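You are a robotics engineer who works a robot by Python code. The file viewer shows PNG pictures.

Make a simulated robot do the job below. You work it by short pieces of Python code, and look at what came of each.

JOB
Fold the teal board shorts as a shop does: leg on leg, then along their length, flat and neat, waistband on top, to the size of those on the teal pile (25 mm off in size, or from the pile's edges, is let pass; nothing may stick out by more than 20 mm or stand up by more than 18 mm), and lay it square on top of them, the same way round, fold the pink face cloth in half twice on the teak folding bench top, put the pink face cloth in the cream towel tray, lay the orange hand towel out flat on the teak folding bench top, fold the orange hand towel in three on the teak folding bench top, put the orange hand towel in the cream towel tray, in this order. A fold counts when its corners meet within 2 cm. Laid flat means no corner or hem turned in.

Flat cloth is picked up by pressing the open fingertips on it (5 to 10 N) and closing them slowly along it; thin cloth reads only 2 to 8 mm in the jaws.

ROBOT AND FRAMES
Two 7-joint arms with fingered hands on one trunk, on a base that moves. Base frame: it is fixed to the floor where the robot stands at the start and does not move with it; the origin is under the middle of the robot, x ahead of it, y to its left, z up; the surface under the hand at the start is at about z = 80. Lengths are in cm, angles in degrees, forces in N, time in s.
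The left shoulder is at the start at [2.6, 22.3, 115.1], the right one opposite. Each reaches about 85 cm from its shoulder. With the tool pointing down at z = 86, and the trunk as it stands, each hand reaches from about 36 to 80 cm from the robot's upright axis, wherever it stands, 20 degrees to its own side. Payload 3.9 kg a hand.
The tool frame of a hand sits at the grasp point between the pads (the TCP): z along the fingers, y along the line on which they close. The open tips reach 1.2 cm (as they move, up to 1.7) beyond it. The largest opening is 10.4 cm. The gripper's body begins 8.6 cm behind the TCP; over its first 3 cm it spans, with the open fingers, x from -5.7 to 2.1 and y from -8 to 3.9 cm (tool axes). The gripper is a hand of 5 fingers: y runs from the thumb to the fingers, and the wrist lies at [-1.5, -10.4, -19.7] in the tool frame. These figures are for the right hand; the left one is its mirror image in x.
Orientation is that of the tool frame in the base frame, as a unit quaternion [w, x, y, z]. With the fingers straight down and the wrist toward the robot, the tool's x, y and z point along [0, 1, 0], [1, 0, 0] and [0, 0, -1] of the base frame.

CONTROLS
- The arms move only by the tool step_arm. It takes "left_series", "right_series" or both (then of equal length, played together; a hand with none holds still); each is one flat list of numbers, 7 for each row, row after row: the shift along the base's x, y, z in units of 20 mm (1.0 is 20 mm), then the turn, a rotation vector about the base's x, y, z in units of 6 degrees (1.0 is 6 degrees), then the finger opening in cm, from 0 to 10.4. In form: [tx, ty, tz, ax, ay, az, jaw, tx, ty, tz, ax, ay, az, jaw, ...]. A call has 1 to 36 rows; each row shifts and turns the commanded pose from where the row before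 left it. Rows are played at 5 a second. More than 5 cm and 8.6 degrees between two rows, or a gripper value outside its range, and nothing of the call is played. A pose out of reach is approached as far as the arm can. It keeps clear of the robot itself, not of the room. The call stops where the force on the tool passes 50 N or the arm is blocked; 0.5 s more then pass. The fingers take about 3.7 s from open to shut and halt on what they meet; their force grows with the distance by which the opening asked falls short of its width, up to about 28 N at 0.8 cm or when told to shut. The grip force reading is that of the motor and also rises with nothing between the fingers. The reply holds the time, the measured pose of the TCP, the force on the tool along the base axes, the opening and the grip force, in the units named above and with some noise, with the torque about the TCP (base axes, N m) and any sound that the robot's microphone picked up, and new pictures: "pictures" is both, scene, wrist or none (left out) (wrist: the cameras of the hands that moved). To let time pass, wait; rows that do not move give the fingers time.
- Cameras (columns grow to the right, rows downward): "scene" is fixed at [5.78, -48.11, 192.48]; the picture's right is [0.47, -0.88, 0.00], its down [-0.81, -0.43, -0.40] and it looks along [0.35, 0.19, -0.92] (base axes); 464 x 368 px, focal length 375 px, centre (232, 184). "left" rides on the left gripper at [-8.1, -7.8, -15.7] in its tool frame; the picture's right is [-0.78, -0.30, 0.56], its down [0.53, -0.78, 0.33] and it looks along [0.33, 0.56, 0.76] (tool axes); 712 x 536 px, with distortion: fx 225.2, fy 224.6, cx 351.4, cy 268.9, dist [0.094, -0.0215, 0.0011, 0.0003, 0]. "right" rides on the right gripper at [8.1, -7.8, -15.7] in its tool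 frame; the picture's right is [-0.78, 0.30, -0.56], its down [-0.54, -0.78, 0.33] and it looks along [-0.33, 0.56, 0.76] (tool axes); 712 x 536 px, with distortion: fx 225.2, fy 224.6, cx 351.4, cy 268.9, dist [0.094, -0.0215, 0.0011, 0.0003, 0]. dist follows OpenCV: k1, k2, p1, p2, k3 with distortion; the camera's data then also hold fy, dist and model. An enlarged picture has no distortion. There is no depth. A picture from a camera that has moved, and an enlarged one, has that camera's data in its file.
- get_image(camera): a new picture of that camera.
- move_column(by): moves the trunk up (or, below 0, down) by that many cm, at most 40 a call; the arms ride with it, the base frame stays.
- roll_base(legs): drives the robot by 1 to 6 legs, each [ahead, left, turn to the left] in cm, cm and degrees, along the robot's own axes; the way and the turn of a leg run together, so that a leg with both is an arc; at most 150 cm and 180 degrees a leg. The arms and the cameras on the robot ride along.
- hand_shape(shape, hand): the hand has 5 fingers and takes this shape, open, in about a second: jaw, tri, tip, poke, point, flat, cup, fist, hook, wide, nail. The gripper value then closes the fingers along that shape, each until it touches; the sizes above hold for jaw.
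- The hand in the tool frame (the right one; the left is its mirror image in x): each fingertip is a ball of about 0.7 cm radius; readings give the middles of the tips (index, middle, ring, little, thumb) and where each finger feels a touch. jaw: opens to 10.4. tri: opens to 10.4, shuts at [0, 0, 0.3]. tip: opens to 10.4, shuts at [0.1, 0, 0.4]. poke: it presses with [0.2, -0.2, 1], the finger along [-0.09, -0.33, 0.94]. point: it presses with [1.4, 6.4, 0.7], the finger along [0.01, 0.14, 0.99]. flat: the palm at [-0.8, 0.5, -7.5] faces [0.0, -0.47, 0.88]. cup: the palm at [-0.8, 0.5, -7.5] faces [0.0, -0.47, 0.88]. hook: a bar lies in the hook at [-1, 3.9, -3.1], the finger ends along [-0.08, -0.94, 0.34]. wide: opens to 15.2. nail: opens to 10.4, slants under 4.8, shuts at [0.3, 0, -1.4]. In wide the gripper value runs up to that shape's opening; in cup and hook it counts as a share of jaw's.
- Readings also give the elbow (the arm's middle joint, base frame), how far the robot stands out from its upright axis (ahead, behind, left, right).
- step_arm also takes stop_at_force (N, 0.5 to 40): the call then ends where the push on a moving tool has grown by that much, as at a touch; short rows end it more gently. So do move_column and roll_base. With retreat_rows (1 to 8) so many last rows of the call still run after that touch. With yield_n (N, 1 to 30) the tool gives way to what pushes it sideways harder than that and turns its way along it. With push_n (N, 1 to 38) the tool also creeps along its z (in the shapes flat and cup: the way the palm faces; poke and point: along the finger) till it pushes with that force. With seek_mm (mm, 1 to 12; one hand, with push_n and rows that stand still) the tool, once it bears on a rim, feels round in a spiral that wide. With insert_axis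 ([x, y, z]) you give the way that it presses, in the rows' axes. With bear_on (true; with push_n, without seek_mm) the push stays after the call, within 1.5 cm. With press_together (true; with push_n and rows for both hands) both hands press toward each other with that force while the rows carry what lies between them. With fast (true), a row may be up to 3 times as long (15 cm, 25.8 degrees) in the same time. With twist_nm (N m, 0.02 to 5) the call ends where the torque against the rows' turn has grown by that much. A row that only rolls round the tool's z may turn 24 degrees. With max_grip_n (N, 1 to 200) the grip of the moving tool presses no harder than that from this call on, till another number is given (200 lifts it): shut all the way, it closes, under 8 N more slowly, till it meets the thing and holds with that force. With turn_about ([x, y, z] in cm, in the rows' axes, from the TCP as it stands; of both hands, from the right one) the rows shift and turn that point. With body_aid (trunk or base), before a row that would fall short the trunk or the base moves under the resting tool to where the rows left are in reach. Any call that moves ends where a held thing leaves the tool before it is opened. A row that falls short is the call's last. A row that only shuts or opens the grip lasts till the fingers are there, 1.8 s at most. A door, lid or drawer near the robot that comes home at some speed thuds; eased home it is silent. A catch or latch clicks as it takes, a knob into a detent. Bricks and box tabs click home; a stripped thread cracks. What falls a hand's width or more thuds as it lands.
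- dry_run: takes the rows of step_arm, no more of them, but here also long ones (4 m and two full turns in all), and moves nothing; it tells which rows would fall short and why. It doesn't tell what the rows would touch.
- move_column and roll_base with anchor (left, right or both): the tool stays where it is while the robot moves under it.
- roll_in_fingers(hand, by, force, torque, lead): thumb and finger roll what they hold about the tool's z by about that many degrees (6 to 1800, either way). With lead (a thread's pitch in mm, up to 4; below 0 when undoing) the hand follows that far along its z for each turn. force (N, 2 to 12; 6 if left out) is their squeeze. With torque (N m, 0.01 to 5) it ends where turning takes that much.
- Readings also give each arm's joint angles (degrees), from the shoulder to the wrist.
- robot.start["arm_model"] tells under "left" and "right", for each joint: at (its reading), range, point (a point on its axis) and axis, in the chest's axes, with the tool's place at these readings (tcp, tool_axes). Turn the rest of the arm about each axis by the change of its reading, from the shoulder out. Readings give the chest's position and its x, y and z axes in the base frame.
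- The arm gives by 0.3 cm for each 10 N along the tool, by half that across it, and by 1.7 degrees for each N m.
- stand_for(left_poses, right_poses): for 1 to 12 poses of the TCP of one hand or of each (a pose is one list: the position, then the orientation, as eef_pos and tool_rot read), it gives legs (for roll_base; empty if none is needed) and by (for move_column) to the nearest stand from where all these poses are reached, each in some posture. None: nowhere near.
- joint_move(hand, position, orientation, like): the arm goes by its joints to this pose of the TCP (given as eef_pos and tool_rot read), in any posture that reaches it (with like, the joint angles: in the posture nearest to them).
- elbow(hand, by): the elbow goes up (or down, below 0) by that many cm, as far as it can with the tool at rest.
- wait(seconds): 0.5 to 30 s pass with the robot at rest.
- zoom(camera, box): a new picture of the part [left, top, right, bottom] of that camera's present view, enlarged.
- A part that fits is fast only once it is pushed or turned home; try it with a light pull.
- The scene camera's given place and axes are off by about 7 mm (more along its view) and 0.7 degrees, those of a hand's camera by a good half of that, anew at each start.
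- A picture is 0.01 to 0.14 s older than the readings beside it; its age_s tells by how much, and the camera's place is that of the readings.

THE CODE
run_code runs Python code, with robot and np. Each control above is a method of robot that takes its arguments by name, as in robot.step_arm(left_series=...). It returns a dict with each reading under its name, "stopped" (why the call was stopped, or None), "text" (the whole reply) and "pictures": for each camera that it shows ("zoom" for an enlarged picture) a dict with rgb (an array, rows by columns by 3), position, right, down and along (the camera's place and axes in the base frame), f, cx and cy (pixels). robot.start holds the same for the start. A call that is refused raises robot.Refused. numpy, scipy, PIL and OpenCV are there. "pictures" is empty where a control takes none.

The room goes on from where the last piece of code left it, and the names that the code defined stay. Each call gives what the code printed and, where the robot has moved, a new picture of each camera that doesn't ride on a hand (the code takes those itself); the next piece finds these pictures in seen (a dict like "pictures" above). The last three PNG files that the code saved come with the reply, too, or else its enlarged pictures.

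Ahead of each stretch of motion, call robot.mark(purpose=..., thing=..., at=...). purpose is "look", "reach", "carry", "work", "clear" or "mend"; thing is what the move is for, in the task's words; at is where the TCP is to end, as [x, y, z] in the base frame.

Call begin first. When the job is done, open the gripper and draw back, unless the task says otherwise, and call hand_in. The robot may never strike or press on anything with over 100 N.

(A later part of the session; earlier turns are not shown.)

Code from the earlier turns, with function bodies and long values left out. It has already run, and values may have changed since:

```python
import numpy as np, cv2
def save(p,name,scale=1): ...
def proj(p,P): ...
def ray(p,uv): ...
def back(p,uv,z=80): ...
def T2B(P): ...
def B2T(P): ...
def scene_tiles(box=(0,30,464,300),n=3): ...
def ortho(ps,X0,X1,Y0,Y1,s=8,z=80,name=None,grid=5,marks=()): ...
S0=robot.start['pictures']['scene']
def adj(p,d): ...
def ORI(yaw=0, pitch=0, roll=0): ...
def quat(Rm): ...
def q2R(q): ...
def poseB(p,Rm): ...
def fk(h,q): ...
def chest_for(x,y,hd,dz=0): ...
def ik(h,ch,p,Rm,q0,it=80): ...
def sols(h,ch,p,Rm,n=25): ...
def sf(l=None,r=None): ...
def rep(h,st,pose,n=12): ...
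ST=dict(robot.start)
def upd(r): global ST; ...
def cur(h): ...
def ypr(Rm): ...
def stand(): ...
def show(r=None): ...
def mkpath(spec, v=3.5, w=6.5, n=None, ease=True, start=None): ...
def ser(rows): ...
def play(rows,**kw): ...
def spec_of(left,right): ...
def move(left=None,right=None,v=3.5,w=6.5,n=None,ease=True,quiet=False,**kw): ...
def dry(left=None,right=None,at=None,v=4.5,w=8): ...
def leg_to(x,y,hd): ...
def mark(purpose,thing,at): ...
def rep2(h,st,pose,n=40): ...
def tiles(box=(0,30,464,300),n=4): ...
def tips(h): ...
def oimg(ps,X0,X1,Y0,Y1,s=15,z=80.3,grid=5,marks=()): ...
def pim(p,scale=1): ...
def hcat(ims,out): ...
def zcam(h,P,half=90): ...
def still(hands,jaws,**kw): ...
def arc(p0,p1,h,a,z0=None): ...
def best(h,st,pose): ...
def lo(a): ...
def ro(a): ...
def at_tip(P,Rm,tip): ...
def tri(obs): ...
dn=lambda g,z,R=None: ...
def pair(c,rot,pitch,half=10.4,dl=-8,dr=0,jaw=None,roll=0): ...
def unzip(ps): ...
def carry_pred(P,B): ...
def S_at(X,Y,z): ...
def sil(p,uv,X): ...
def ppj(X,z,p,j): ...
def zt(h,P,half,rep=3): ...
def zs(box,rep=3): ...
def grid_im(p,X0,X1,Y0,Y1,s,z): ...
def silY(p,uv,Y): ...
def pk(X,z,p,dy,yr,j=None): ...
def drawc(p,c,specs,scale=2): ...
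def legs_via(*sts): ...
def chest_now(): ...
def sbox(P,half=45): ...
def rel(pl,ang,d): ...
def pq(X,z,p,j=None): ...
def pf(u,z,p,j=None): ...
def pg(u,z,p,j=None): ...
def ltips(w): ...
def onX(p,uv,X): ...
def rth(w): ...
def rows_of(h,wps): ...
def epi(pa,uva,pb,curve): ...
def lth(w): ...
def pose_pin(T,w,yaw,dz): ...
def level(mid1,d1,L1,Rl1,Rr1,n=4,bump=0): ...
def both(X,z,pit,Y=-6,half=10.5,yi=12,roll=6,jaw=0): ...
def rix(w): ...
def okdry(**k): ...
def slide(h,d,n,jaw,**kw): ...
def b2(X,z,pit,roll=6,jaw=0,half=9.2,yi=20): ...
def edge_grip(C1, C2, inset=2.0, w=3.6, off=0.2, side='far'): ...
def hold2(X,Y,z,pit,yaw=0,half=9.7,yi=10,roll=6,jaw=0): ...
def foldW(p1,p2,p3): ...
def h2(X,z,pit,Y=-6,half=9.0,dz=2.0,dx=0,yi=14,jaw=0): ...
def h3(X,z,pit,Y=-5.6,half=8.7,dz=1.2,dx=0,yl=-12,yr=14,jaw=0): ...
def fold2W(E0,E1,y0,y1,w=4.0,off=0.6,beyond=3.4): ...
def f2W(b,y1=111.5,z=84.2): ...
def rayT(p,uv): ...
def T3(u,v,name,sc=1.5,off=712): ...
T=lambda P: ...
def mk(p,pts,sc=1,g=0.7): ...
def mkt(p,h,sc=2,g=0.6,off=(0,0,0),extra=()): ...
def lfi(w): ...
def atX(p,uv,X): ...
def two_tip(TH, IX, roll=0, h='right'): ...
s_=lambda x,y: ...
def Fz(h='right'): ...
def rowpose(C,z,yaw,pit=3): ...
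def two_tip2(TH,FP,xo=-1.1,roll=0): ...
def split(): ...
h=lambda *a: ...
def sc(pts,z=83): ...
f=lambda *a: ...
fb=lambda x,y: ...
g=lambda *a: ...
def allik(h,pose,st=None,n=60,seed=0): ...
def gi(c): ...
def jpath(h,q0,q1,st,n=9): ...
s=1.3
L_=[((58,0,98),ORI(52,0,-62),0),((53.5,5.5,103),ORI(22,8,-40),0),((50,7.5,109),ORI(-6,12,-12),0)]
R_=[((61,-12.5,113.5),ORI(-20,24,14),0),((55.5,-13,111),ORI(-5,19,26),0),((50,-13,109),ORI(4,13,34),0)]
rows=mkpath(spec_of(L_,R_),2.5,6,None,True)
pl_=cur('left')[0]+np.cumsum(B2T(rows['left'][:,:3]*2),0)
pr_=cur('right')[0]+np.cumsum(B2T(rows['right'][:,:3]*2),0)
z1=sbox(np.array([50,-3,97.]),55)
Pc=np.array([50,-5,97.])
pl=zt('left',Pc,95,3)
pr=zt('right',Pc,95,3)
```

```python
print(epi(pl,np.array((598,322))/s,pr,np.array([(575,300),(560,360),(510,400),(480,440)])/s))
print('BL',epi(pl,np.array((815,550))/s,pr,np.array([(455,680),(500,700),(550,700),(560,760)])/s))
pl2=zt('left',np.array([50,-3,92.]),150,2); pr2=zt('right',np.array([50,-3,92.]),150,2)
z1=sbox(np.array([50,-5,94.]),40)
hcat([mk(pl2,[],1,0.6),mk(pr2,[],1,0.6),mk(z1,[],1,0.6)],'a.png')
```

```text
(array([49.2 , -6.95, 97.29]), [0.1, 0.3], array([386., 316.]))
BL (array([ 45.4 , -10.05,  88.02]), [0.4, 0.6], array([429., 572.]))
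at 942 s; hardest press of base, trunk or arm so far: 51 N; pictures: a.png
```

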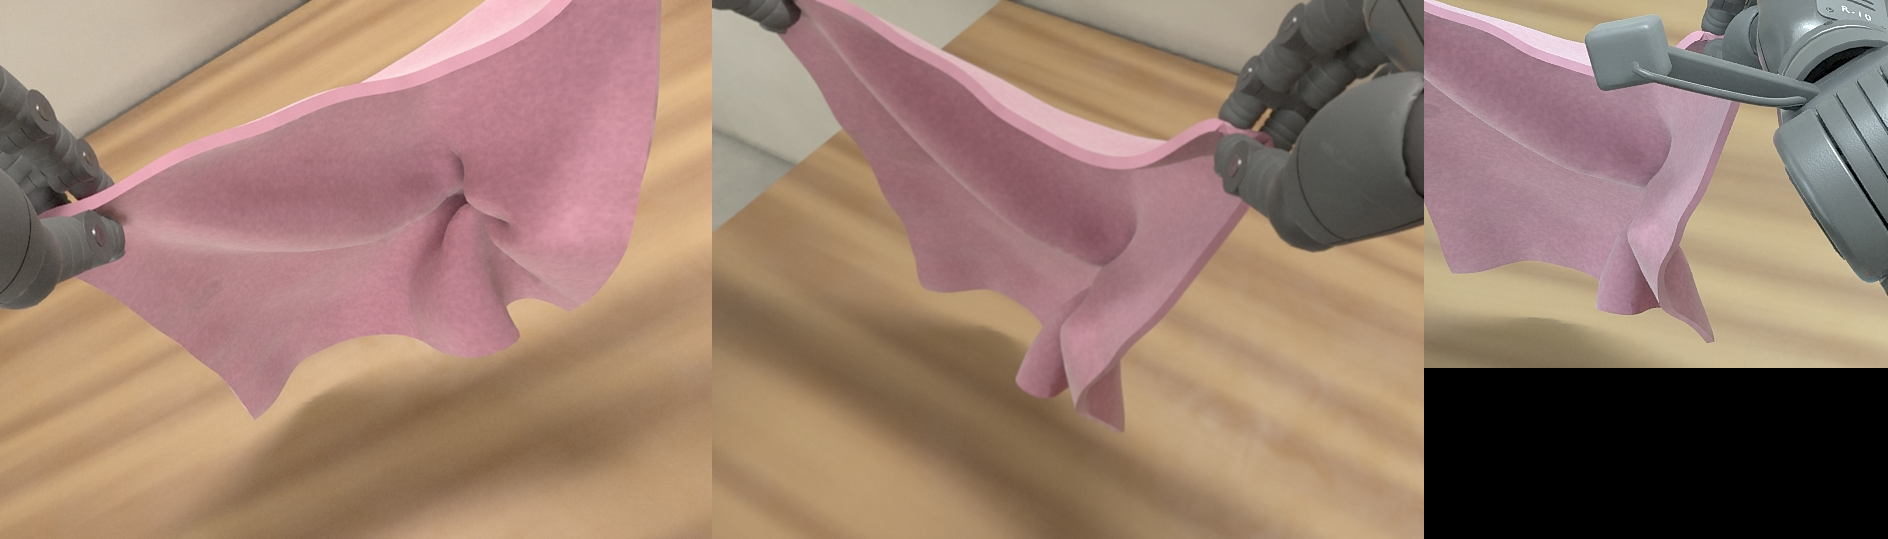

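```python
import linecache,re
ks=sorted([k for k in linecache.cache if re.match(r'code\d+$',k)],key=lambda k:int(k[4:]))
print(len(ks),ks[:3],ks[-3:])
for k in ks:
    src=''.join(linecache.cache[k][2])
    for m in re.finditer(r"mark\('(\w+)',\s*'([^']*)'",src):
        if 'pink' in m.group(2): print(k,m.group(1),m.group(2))
```

```text
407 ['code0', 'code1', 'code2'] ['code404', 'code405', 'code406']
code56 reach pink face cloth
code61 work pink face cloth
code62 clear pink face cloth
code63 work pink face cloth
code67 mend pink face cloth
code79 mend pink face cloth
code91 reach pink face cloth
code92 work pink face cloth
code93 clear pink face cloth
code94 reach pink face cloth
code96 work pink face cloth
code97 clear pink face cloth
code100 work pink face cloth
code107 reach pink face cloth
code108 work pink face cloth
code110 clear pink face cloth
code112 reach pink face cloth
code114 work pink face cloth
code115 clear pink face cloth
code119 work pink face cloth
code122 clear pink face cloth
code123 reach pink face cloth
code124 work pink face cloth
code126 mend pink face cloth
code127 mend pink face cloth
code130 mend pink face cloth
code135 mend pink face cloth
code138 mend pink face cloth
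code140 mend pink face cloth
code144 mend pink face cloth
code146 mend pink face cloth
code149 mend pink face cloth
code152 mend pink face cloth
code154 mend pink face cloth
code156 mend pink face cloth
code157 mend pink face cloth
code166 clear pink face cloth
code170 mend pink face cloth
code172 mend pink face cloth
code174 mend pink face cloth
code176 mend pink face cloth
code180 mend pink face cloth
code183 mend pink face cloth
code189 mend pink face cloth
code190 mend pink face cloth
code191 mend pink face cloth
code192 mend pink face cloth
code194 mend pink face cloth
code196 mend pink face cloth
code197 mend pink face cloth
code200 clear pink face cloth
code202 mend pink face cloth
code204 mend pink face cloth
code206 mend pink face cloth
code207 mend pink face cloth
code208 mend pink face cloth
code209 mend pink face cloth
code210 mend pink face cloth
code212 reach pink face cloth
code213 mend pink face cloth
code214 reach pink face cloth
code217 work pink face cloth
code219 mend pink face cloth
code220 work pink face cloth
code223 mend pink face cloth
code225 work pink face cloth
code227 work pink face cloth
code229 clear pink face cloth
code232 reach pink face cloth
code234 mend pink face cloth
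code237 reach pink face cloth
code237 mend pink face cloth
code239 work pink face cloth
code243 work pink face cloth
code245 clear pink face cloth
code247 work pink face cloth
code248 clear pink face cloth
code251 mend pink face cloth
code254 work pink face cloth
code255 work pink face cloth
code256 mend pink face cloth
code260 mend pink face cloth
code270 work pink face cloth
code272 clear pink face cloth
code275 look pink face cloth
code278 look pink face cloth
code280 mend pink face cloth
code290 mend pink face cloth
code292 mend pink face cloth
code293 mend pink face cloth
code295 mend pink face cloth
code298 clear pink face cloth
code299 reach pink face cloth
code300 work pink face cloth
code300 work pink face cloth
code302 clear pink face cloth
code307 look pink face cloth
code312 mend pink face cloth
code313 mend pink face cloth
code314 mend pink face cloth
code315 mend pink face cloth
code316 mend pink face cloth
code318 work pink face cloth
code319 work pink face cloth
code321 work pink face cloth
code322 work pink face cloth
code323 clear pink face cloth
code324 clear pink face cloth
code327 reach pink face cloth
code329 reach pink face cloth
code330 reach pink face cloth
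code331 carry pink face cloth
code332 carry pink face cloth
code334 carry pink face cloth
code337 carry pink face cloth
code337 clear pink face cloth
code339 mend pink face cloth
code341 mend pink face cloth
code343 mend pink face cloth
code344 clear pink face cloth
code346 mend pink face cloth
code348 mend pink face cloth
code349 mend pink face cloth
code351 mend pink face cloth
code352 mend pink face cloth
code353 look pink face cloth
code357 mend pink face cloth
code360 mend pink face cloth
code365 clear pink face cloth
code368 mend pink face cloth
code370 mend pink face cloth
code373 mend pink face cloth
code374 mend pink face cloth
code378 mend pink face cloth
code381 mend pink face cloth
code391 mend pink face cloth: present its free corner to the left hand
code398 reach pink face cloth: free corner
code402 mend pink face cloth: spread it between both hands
at 942 s; hardest press of base, trunk or arm so far: 51 N; pictures: none, as the robot has not moved
```

```python
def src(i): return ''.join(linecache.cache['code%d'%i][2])
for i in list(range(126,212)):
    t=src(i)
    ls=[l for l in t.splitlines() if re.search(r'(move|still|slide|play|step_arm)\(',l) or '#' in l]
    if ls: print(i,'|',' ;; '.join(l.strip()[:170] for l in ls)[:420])
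```

```text
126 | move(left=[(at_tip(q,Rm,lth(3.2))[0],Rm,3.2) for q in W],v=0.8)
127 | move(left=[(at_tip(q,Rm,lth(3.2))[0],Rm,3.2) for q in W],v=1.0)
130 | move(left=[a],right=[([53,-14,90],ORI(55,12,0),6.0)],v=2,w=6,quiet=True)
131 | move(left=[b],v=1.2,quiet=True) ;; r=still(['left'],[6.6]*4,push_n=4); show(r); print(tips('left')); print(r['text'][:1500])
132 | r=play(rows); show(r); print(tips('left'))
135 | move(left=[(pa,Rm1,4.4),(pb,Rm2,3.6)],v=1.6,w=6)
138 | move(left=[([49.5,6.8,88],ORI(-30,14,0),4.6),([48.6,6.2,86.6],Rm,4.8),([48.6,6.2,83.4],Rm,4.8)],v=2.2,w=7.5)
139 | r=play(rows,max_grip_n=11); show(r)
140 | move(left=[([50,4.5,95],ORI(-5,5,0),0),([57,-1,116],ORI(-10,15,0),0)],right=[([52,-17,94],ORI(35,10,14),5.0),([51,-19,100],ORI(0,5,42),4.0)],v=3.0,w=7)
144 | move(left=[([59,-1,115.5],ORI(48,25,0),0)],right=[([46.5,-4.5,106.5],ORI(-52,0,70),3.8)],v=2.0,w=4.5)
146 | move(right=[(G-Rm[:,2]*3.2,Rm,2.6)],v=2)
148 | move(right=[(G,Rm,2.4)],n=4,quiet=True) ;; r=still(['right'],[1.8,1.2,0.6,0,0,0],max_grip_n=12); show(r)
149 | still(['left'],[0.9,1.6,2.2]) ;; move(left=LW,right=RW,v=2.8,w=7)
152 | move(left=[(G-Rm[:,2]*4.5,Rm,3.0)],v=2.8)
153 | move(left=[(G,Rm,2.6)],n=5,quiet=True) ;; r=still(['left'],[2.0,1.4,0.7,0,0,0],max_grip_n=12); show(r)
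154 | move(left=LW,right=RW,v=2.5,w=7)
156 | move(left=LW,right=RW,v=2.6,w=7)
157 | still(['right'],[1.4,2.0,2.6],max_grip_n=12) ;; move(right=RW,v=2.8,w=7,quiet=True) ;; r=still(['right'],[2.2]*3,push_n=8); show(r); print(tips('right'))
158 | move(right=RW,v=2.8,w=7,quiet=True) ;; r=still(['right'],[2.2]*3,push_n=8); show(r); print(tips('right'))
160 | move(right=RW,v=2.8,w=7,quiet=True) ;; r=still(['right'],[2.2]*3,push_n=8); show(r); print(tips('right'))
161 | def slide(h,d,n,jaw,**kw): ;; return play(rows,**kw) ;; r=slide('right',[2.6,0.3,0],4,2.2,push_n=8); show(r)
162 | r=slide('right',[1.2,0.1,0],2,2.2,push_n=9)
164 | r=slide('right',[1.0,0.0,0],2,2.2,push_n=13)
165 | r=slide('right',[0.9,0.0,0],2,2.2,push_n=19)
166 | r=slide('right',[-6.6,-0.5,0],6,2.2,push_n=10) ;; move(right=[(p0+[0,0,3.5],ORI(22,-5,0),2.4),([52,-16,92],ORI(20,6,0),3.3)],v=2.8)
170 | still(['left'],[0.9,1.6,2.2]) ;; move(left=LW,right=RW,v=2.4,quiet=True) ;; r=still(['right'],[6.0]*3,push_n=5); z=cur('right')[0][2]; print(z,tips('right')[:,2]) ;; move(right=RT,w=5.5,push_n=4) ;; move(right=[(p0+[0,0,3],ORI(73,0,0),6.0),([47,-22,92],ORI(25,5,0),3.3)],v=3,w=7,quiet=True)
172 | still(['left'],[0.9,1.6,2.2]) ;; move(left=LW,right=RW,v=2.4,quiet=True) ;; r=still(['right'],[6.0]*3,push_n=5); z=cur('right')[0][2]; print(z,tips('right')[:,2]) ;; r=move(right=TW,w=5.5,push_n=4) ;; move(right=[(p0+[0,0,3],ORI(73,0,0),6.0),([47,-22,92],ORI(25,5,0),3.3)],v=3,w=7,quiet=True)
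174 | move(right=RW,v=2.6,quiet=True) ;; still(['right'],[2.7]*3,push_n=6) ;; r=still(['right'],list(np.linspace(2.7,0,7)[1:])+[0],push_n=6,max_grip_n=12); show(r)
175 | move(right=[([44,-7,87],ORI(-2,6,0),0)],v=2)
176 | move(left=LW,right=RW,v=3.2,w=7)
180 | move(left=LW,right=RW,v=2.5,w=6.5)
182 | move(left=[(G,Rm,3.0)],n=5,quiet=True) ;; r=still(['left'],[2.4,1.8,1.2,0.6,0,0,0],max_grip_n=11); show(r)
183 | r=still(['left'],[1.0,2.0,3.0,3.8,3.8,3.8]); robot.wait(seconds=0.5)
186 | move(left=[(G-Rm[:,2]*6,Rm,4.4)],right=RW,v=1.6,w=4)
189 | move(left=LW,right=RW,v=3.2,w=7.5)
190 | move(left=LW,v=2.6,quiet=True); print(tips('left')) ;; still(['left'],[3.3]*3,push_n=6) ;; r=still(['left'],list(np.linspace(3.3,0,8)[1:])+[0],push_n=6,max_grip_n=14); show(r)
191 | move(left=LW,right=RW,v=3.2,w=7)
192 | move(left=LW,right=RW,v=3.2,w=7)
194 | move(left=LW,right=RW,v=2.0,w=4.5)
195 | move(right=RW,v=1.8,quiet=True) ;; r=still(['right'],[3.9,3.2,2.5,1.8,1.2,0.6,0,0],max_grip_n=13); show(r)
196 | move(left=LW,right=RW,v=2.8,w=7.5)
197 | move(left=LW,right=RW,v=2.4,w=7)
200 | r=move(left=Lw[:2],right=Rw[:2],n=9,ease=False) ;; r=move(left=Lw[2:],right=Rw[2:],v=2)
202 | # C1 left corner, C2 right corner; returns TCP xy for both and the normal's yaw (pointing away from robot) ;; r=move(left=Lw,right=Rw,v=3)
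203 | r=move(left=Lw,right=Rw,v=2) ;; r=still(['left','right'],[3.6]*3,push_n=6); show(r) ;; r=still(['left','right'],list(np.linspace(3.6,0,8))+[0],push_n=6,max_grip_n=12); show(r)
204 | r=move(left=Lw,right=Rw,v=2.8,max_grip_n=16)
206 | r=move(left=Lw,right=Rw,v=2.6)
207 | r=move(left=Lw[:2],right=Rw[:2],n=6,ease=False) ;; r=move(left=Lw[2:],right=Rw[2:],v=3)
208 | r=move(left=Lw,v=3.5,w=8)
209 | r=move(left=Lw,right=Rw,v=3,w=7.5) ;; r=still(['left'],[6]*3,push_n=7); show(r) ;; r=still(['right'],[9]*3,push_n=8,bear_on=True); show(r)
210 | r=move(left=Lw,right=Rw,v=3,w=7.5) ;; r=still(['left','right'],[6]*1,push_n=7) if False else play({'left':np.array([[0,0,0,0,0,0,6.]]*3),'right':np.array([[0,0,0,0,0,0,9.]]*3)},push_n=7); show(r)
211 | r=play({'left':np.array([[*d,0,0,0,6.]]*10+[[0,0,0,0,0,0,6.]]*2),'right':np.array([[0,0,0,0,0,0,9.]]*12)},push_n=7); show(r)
at 942 s; hardest press of base, trunk or arm so far: 51 N; pictures: none, as the robot has not moved
```

```python
mark('mend','pink face cloth: lay it out flat',(69,7.5,83))
def pair(X,z,pit,rl=-12,rr=32,Yc=-2.75,half=10.3,dx=0):
    return ((X+dx,Yc+half,z),ORI(-6,pit,rl),0),((X-dx,Yc-half,z),ORI(4,pit,rr),0)
W=[pair(42,106,2),pair(43,102,0),pair(52,93,0),pair(61,86.5,0,rr=28),pair(69,83.5,0,rr=25)]
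L_=[w[0] for w in W]; R_=[w[1] for w in W]
print(okdry(left=L_,right=R_))
```

```text
True
at 942 s; hardest press of base, trunk or arm so far: 51 N; pictures: scene
```

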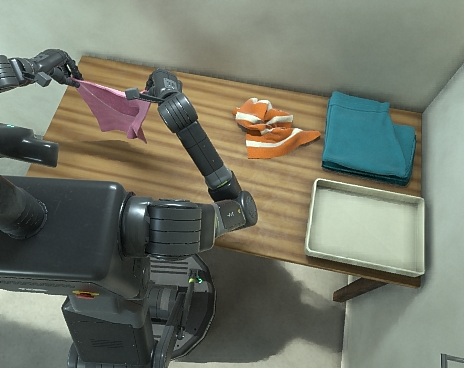

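```python
r=move(left=L_,right=R_,v=2.6,w=6)
Pc=np.array([56,-3,81.])
pl=zt('left',Pc,200,2); pr=zt('right',Pc,200,2); z1=sbox(Pc,45)
hcat([mk(pl,[],1),mk(pr,[],1),mk(z1,[],1)],'a.png')
```

```text
stopped: None
t 946.5 stand [  5.42 -11.3    8.4 ] chest z 126.9
left [69.09  7.62 83.52] ypr [ -6.    0.3 -12.1] w 0.0 gf 9.9 F [ 0.1 -0.4  0.3] elb [ 31.  21. 113.] q [ 65  14 -86  38  81 -31  13]
right [ 69.08 -12.99  83.42] ypr [ 4.3 -0.  25.1] w 0.7 gf 11.2 F [ 0.6  0.4 -0.1] elb [ 31. -36. 102.] q [ 38  11 -28  59  33 -47  26]
at 947 s; hardest press of base, trunk or arm so far: 51 N; pictures: scene, a.png
```

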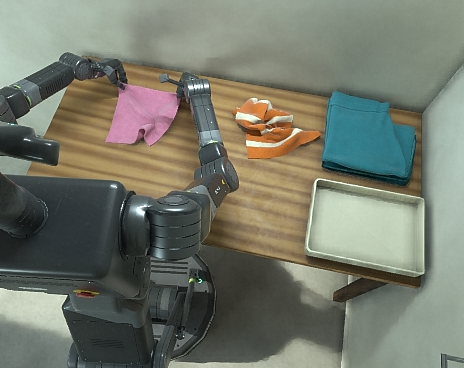

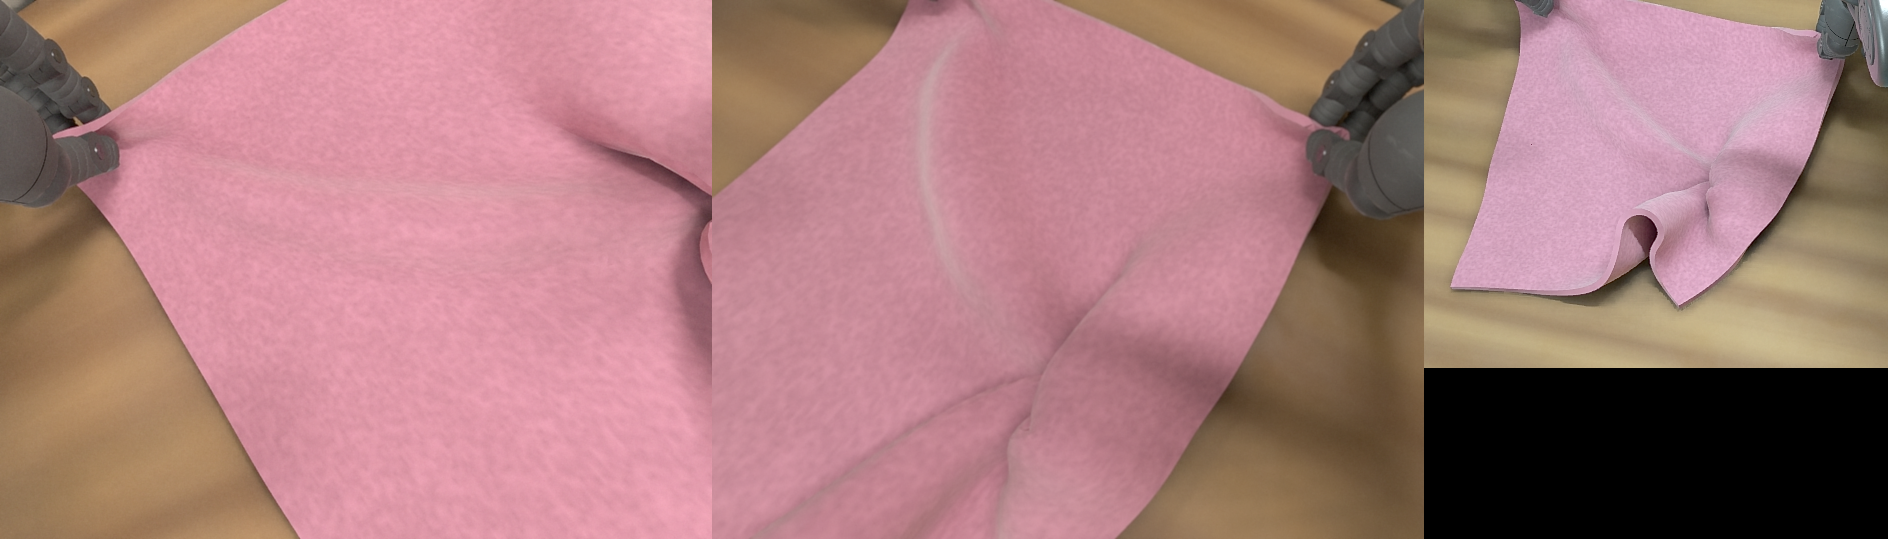

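```python
u=proj(S0,T2B(np.array([54,-5,81.]))); print(u)
zz=zs([int(u[0]-39),int(u[1]-31),int(u[0]+39),int(u[1]+31)],6)
im1=oimg([zz],40,74,-20,14,s=22,z=80.6)
pr=zt('right',np.array([54,-7,81.]),110,3); pl=zt('left',np.array([54,-7,81.]),80,3)
hcat([im1,mk(zz,[],2,0.8)],'a.png'); hcat([mk(pl,[],1.3,0.8),mk(pr,[],1.3,0.8)],'b.png')
```

```text
[149.41 129.06]
at 947 s; hardest press of base, trunk or arm so far: 51 N; pictures: a.png, b.png
```

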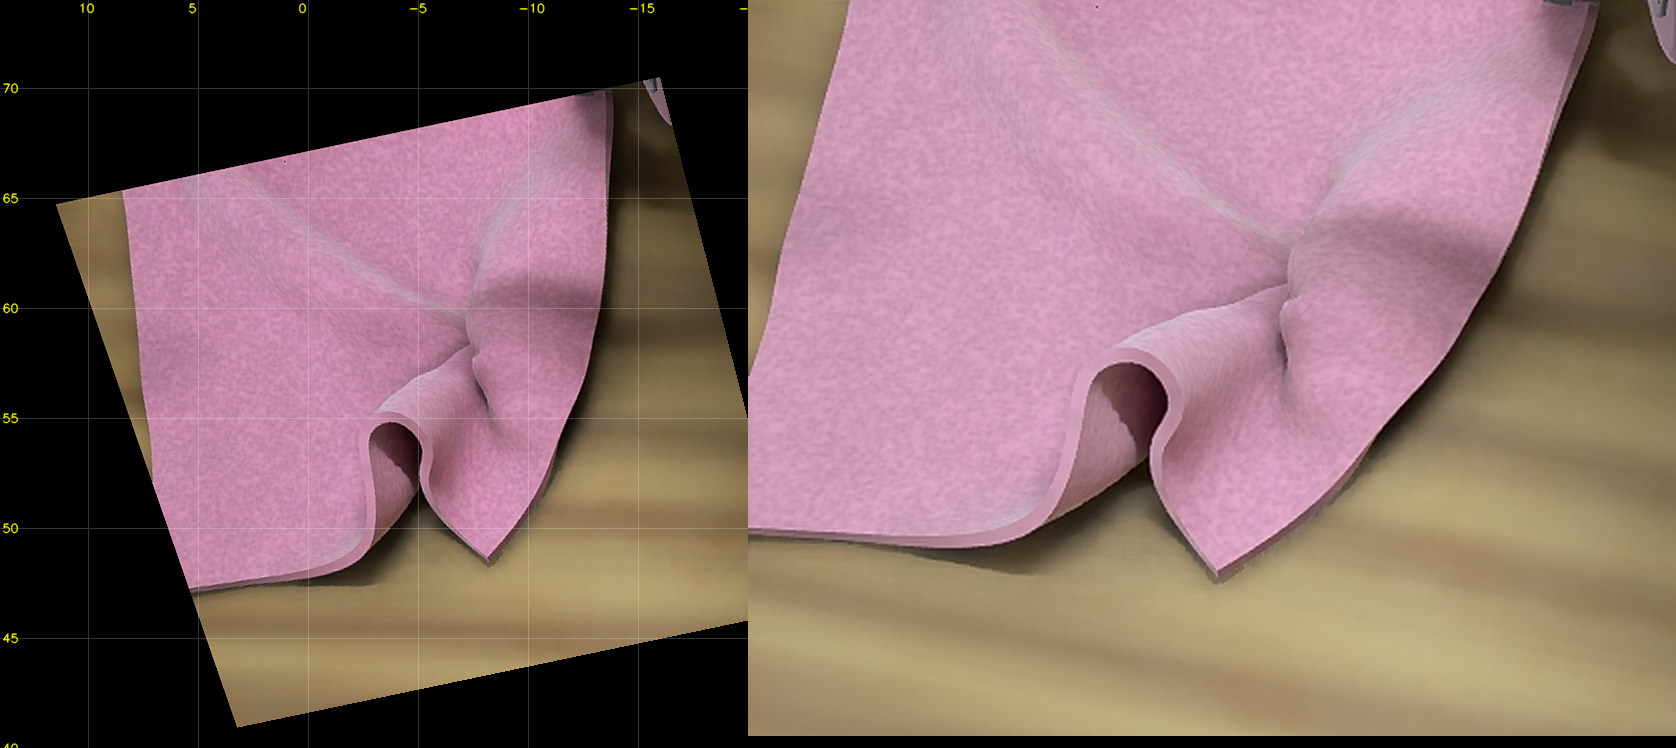

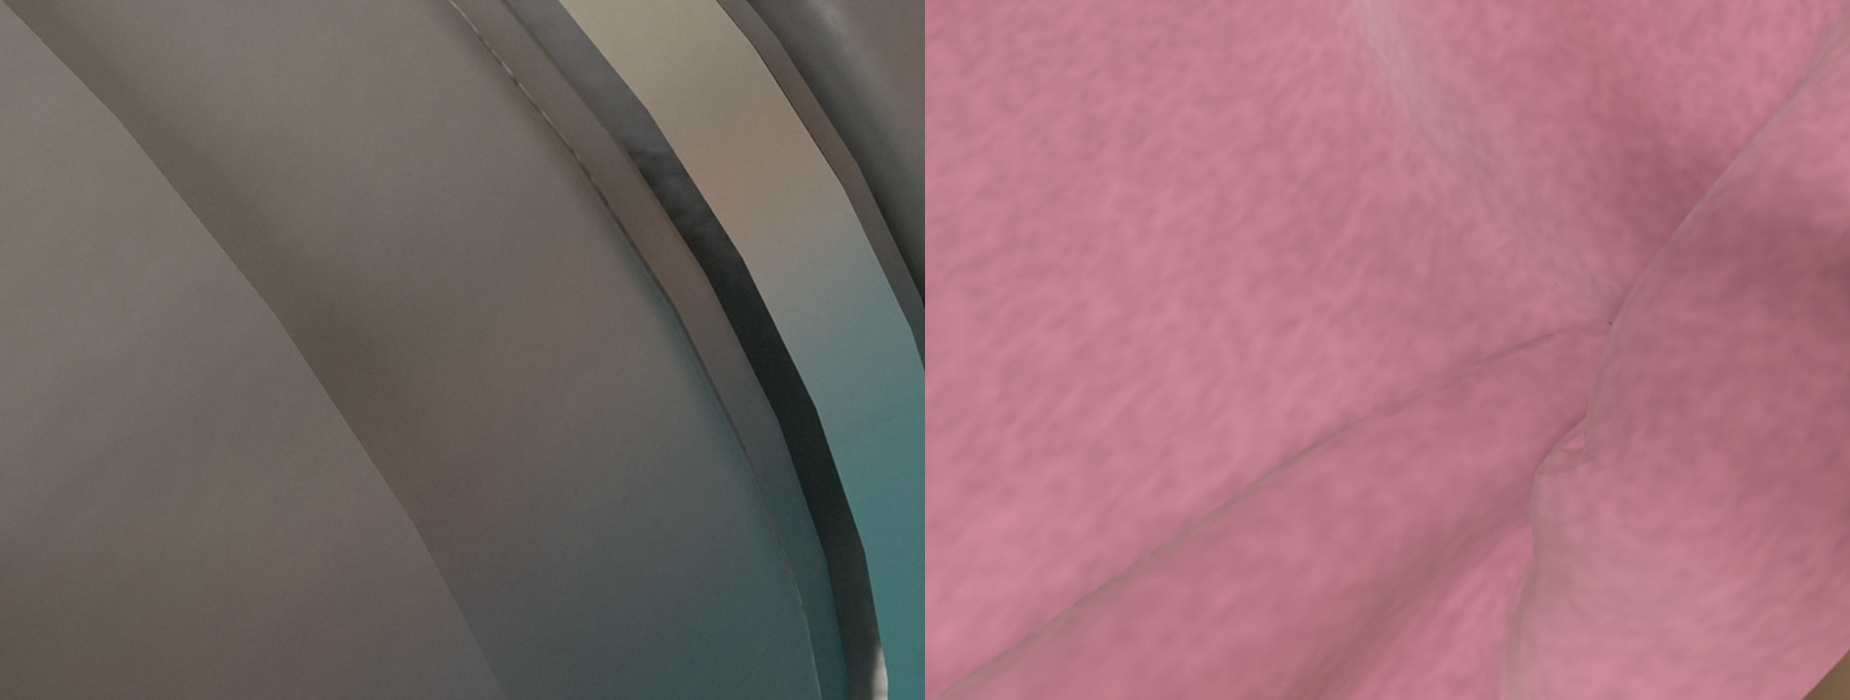

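```python
Rl=ORI(-6,-4,-10); Rr=ORI(4,-4,20)
TL=np.array([68.9,7.6,81.9]); TR=np.array([68.9,-13.0,82.1])
L1=[(at_tip(TL,Rl,lth(0))[0],Rl,0),(at_tip(TL,Rl,lth(3.5))[0],Rl,3.5)]
R1=[(at_tip(TR,Rr,rth(0))[0],Rr,0),(at_tip(TR,Rr,rth(3.5))[0],Rr,3.5)]
print(L1[0][0],L1[1][0],R1[0][0],R1[1][0])
for yl,yr,pit in ((-80,80,8),(-70,70,8),(-75,85,10)):
    L2=[((69,8.5,87),ORI(-12,0,-8),3.5),((63,3,88),ORI(-50,6,-3),1.5),((57.5,-2.3,86),ORI(yl,pit,0),0),((57.5,-2.3,82),ORI(yl,pit,0),0)]
    R2=[((69,-14,87),ORI(12,0,15),3.5),((62,-14,88),ORI(50,6,6),1.5),((56.3,-11.5,86),ORI(yr,pit,0),0),((56.3,-11.5,82),ORI(yr,pit,0),0)]
    print(yl,yr,pit,okdry(left=L1+L2,right=R1+R2))
```

```text
[69.71  7.56 82.12] [71.44  7.38 82.  ] [ 69.71 -13.04  82.31] [ 71.45 -12.92  82.19]
-80 80 8 True
rows 11 left hand would fall short: row 1 (row 1: the arm is stretched; short by 0.4 cm and 1.0 degrees; another posture of the arm reaches the last pose; with body_aid the robot looks for a place from which the rows are in reach)

-70 70 8 False
rows 13 left hand would fall short: row 1 (row 1: the arm is stretched; short by 0.4 cm and 1.0 degrees; another posture of the arm reaches the last pose; with body_aid the robot looks for a place from which the rows are in reach)

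-75 85 10 False
at 947 s; hardest press of base, trunk or arm so far: 51 N; pictures: scene
```

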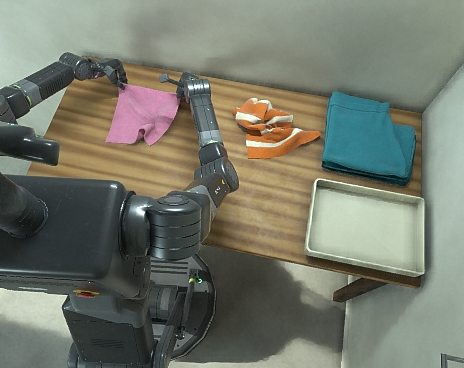

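```python
mark('clear','pink face cloth',(69.7,7.6,82.2))
Rl=ORI(-6,3,-10); Rr=ORI(4,2,20)
L1=[((69.0,7.6,82.2),Rl,0),((70.0,7.6,82.2),Rl,3.2)]
R1=[((69.0,-13,82.3),Rr,0),((70.0,-13,82.3),Rr,3.2)]
L2=[((69.6,8.2,87),ORI(-12,4,-8),3.2),((63,3,88.5),ORI(-50,6,-3),1.5),((57.5,-2.3,86.5),ORI(-80,8,0),0)]
R2=[((69.6,-13.6,87),ORI(12,3,15),3.2),((62,-14,88.5),ORI(50,6,6),1.5),((56.3,-11.5,86.5),ORI(80,8,0),0)]
if okdry(left=L1+L2,right=R1+R2):
    move(left=L1[:1],right=R1[:1],n=3,quiet=True)
    move(left=L1[1:],right=R1[1:],n=7,ease=False,quiet=True)
    mark('mend','pink face cloth: pull the pucker out',(57.5,-2.3,81.6))
    r=move(left=L2,right=R2,v=2.6,w=7)
    Pc=np.array([57,-7,81.])
    pl=zt('left',Pc,130,2); pr=zt('right',Pc,130,2); z1=sbox(Pc,45)
    hcat([mkt(pl,'left',1),mkt(pr,'right',1),mk(z1,[],1)],'a.png')
```

```text
stopped: None
t 952.8 stand [  5.42 -11.3    8.4 ] chest z 126.82
left [57.46 -2.36 86.47] ypr [-80.2   8.2   0. ] w 0.0 gf 2.9 F [-0.4 -0.1  0. ] elb [ 30.  23. 112.] q [ 61  18 -75  55 107 -55 -70]
right [ 56.25 -11.46  86.54] ypr [80.4  8.2  0. ] w 0.0 gf 8.3 F [ 1.5  0.6 -0.1] elb [ 31. -43. 104.] q [ 38  25 -42  78  73 -62 -48]
at 953 s; hardest press of base, trunk or arm so far: 51 N; pictures: scene, a.png
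```

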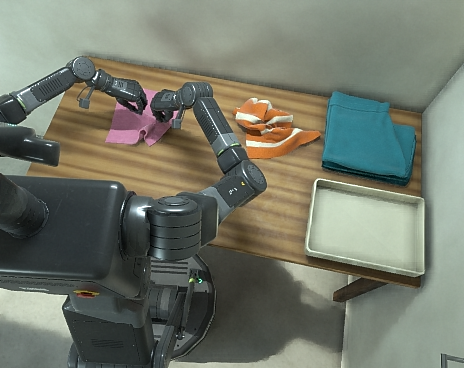

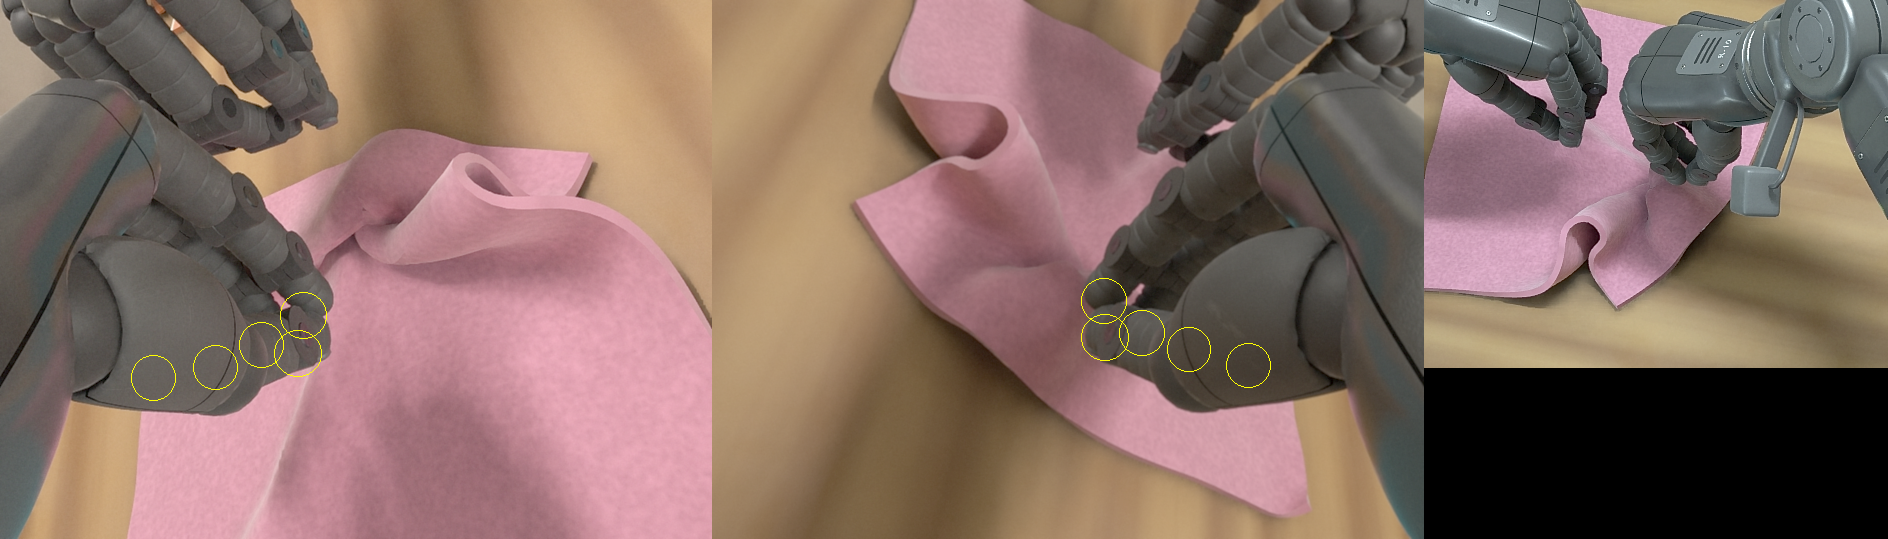

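```python
print(epi(pl,(356,236),pr,[(330,255),(368,268),(385,280)]))
print('Bedge top',epi(pr,(225,318),pl,[(350,170),(375,135),(400,129),(440,135)]))
tl=tips('left'); tr=tips('right'); 
pts=[((*p[:2],80.6),'red') for p in tl[[0,1,2,4]]]+[((*p[:2],80.6),'blue') for p in tr[[0,1,2,4]]]
hcat([mk(pl,pts,1.3),mk(pr,pts,1.3)],'a.png')
```

```text
(array([56.44, -7.61, 82.59]), [0.1, 0.1], array([358., 265.]))
Bedge top (array([ 52.4 , -11.05,  81.67]), [2.0, 1.7], array([440., 135.]))
at 953 s; hardest press of base, trunk or arm so far: 51 N; pictures: a.png
```

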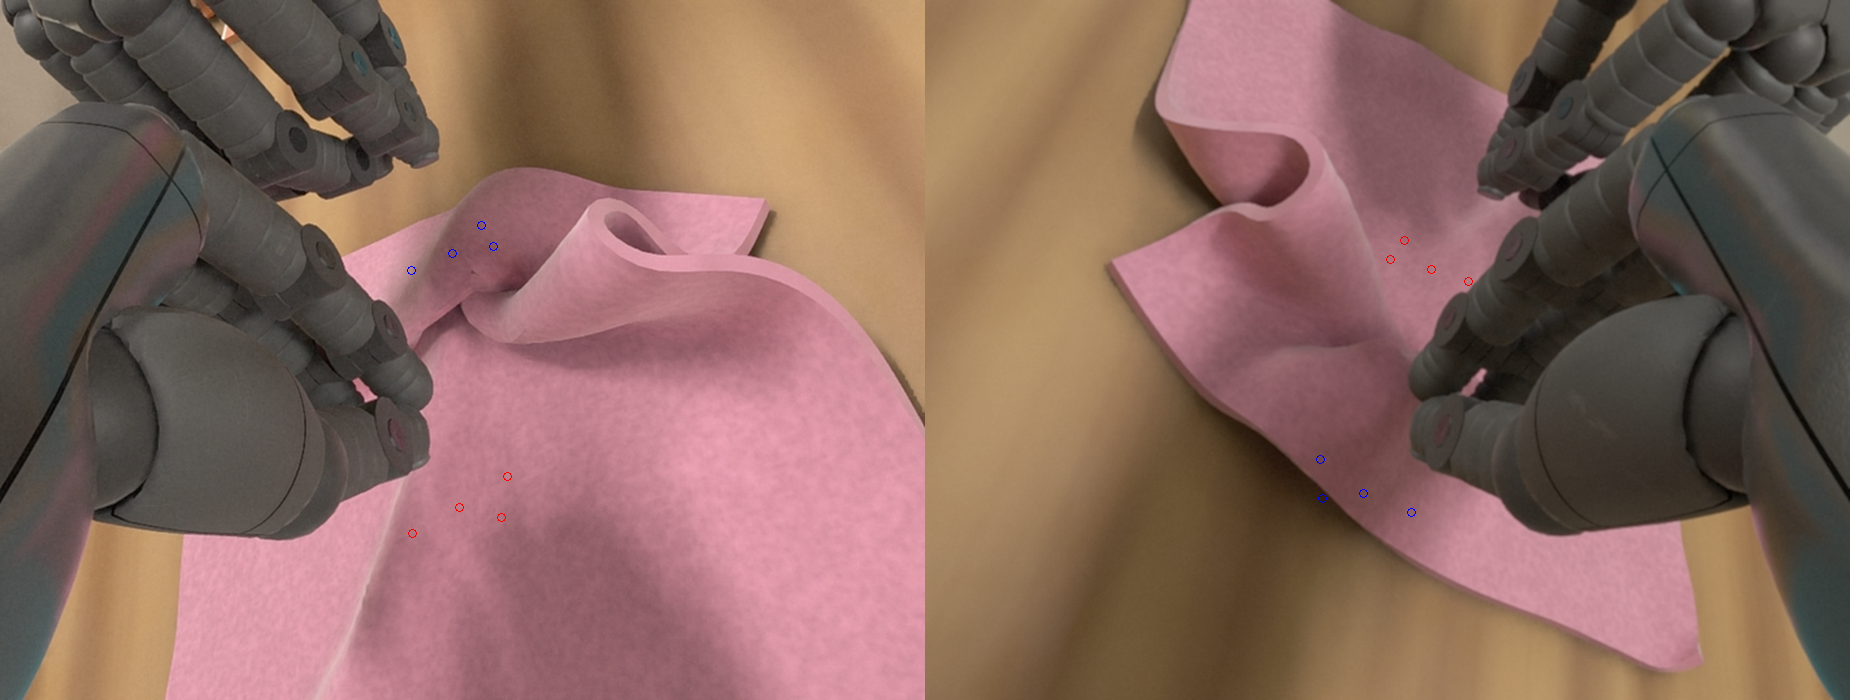

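```python
move(left=[((57.0,-2.5,81.8),None,0)],right=[((55.9,-11.5,81.9),None,0)],v=1.6,quiet=True)
r=still(['left','right'],[0]*5,push_n=14); show(r)
def pull(dl,dr,n,N):
    a=T2B(np.array(dl,float))/n/2; b=T2B(np.array(dr,float))/n/2
    rows={'left':np.array([[*a,0,0,0,0]]*n+[[0]*7]*2,float),'right':np.array([[*b,0,0,0,0]]*n+[[0]*7]*2,float)}
    return play(rows,push_n=N)
r=pull([0.3,3,0],[0,0,0],5,16); show(r)
pl=zt('left',Pc,130,2); pr=zt('right',Pc,130,2); z1=sbox(Pc,40)
hcat([mk(pl,[],1),mk(pr,[],1),mk(z1,[],1)],'a.png')
```

```text
stopped: None
t 955.5 stand [  5.41 -11.31   8.4 ] chest z 126.83
left [57.02 -2.7  81.18] ypr [-80.2   8.4   0.3] w 0.0 gf 10.0 F [-1.9  3.4 14.4] elb [ 29.  20. 109.] q [ 56  13 -73  44 107 -54 -80]
right [ 56.   -11.36  81.36] ypr [80.2  8.5 -0.4] w 0.0 gf 11.1 F [-0.5 -2.8 14. ] elb [ 30. -41. 102.] q [ 35  22 -42  70  74 -57 -56]
stopped: None
t 957.3 stand [  5.41 -11.31   8.4 ] chest z 126.82
left [57.39 -0.45 81.16] ypr [-80.3   9.1   0.3] w 0.0 gf 9.9 F [-0.5 -5.6 17.1] elb [ 29.  21. 109.] q [ 56  14 -70  42 109 -57 -84]
right [ 56.   -11.37  81.35] ypr [80.2  8.6 -0.4] w 0.0 gf 11.2 F [-0.6 -2.2 14.7] elb [ 30. -41. 102.] q [ 35  22 -42  70  74 -57 -57]
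at 957 s; hardest press of base, trunk or arm so far: 51 N; pictures: scene, a.png
```

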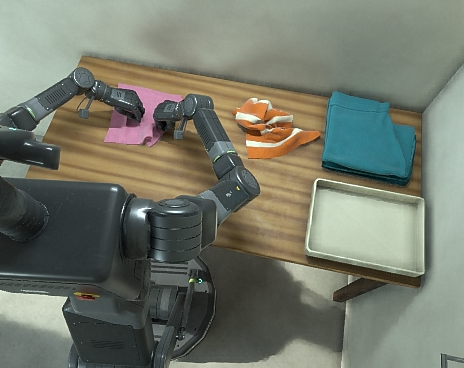

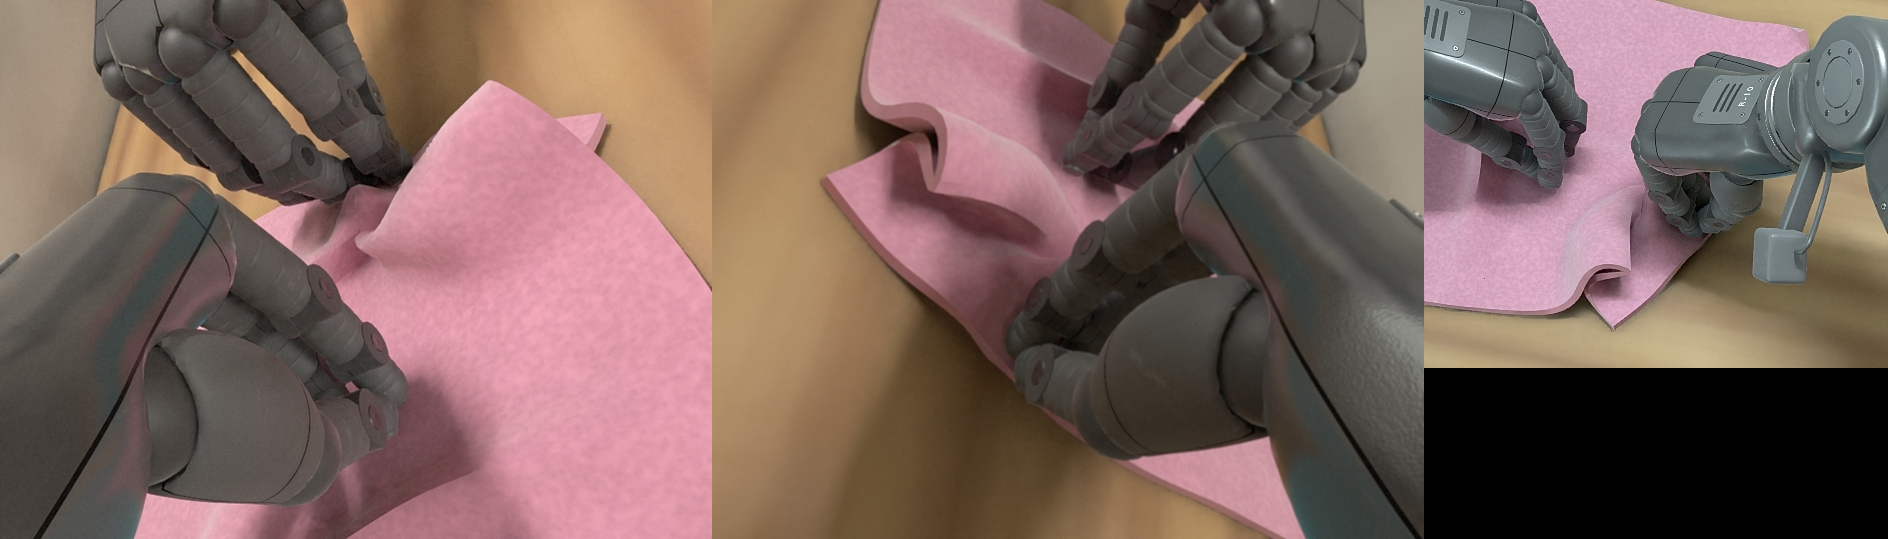

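```python
for k in range(2):
    r=pull([0.2,1.8,0],[0,0,0],3,18)
    print(cur('left')[0],B2T(ST['left_ft_force']).round(1),cur('right')[0],B2T(ST['right_ft_force']).round(1))
pl=zt('left',Pc,130,2); pr=zt('right',Pc,130,2); z1=sbox(Pc,40)
hcat([mk(pl,[],1),mk(pr,[],1),mk(z1,[],1)],'a.png')
```

```text
[57.57  1.21 81.16] [-0.5 -6.8 19. ] [ 56.   -11.38  81.34] [-0.7 -2.5 19.1]
[57.79  2.73 81.17] [ -1.9 -11.1  20.7] [ 56.01 -11.23  81.33] [ 0.7  0.7 17. ]
at 960 s; hardest press of base, trunk or arm so far: 51 N; pictures: scene, a.png
```

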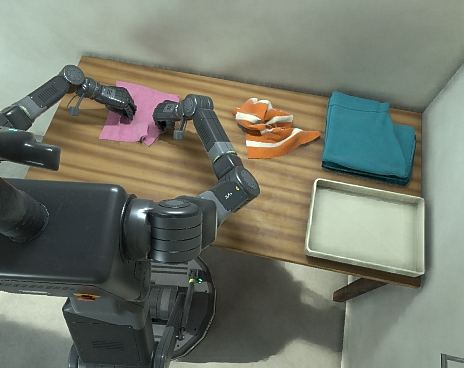

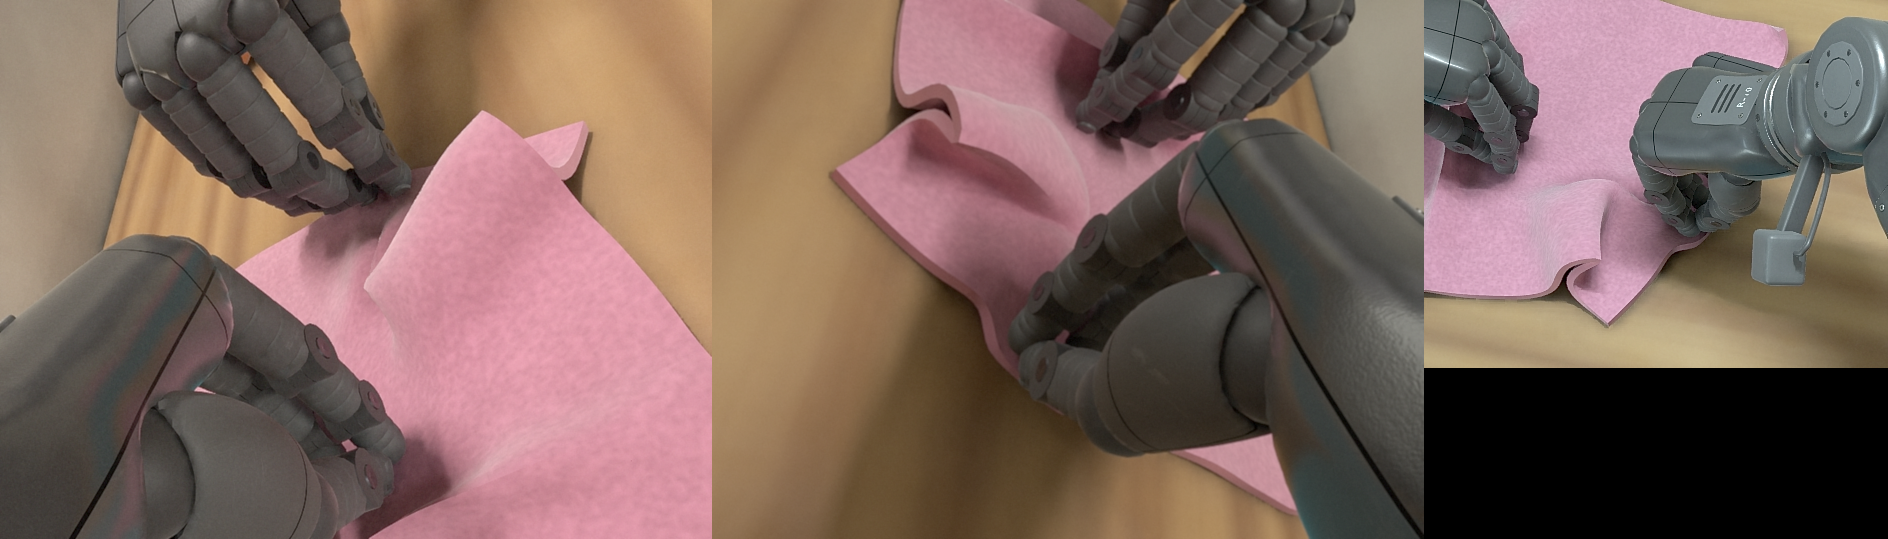

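```python
Pc=np.array([55.5,-6,81.5])
pl=zt('left',Pc,75,3); pr=zt('right',Pc,85,3)
hcat([mk(pl,[],1.3,0.9),mk(pr,[],1.3,0.9)],'a.png')
u=proj(S0,T2B(np.array([56,-3,81.]))); zz=zs([int(u[0]-48),int(u[1]-38),int(u[0]+48),int(u[1]+38)],4)
hcat([mk(zz,[],2,0.9)],'b.png')
```

```text
at 960 s; hardest press of base, trunk or arm so far: 51 N; pictures: a.png, b.png
```

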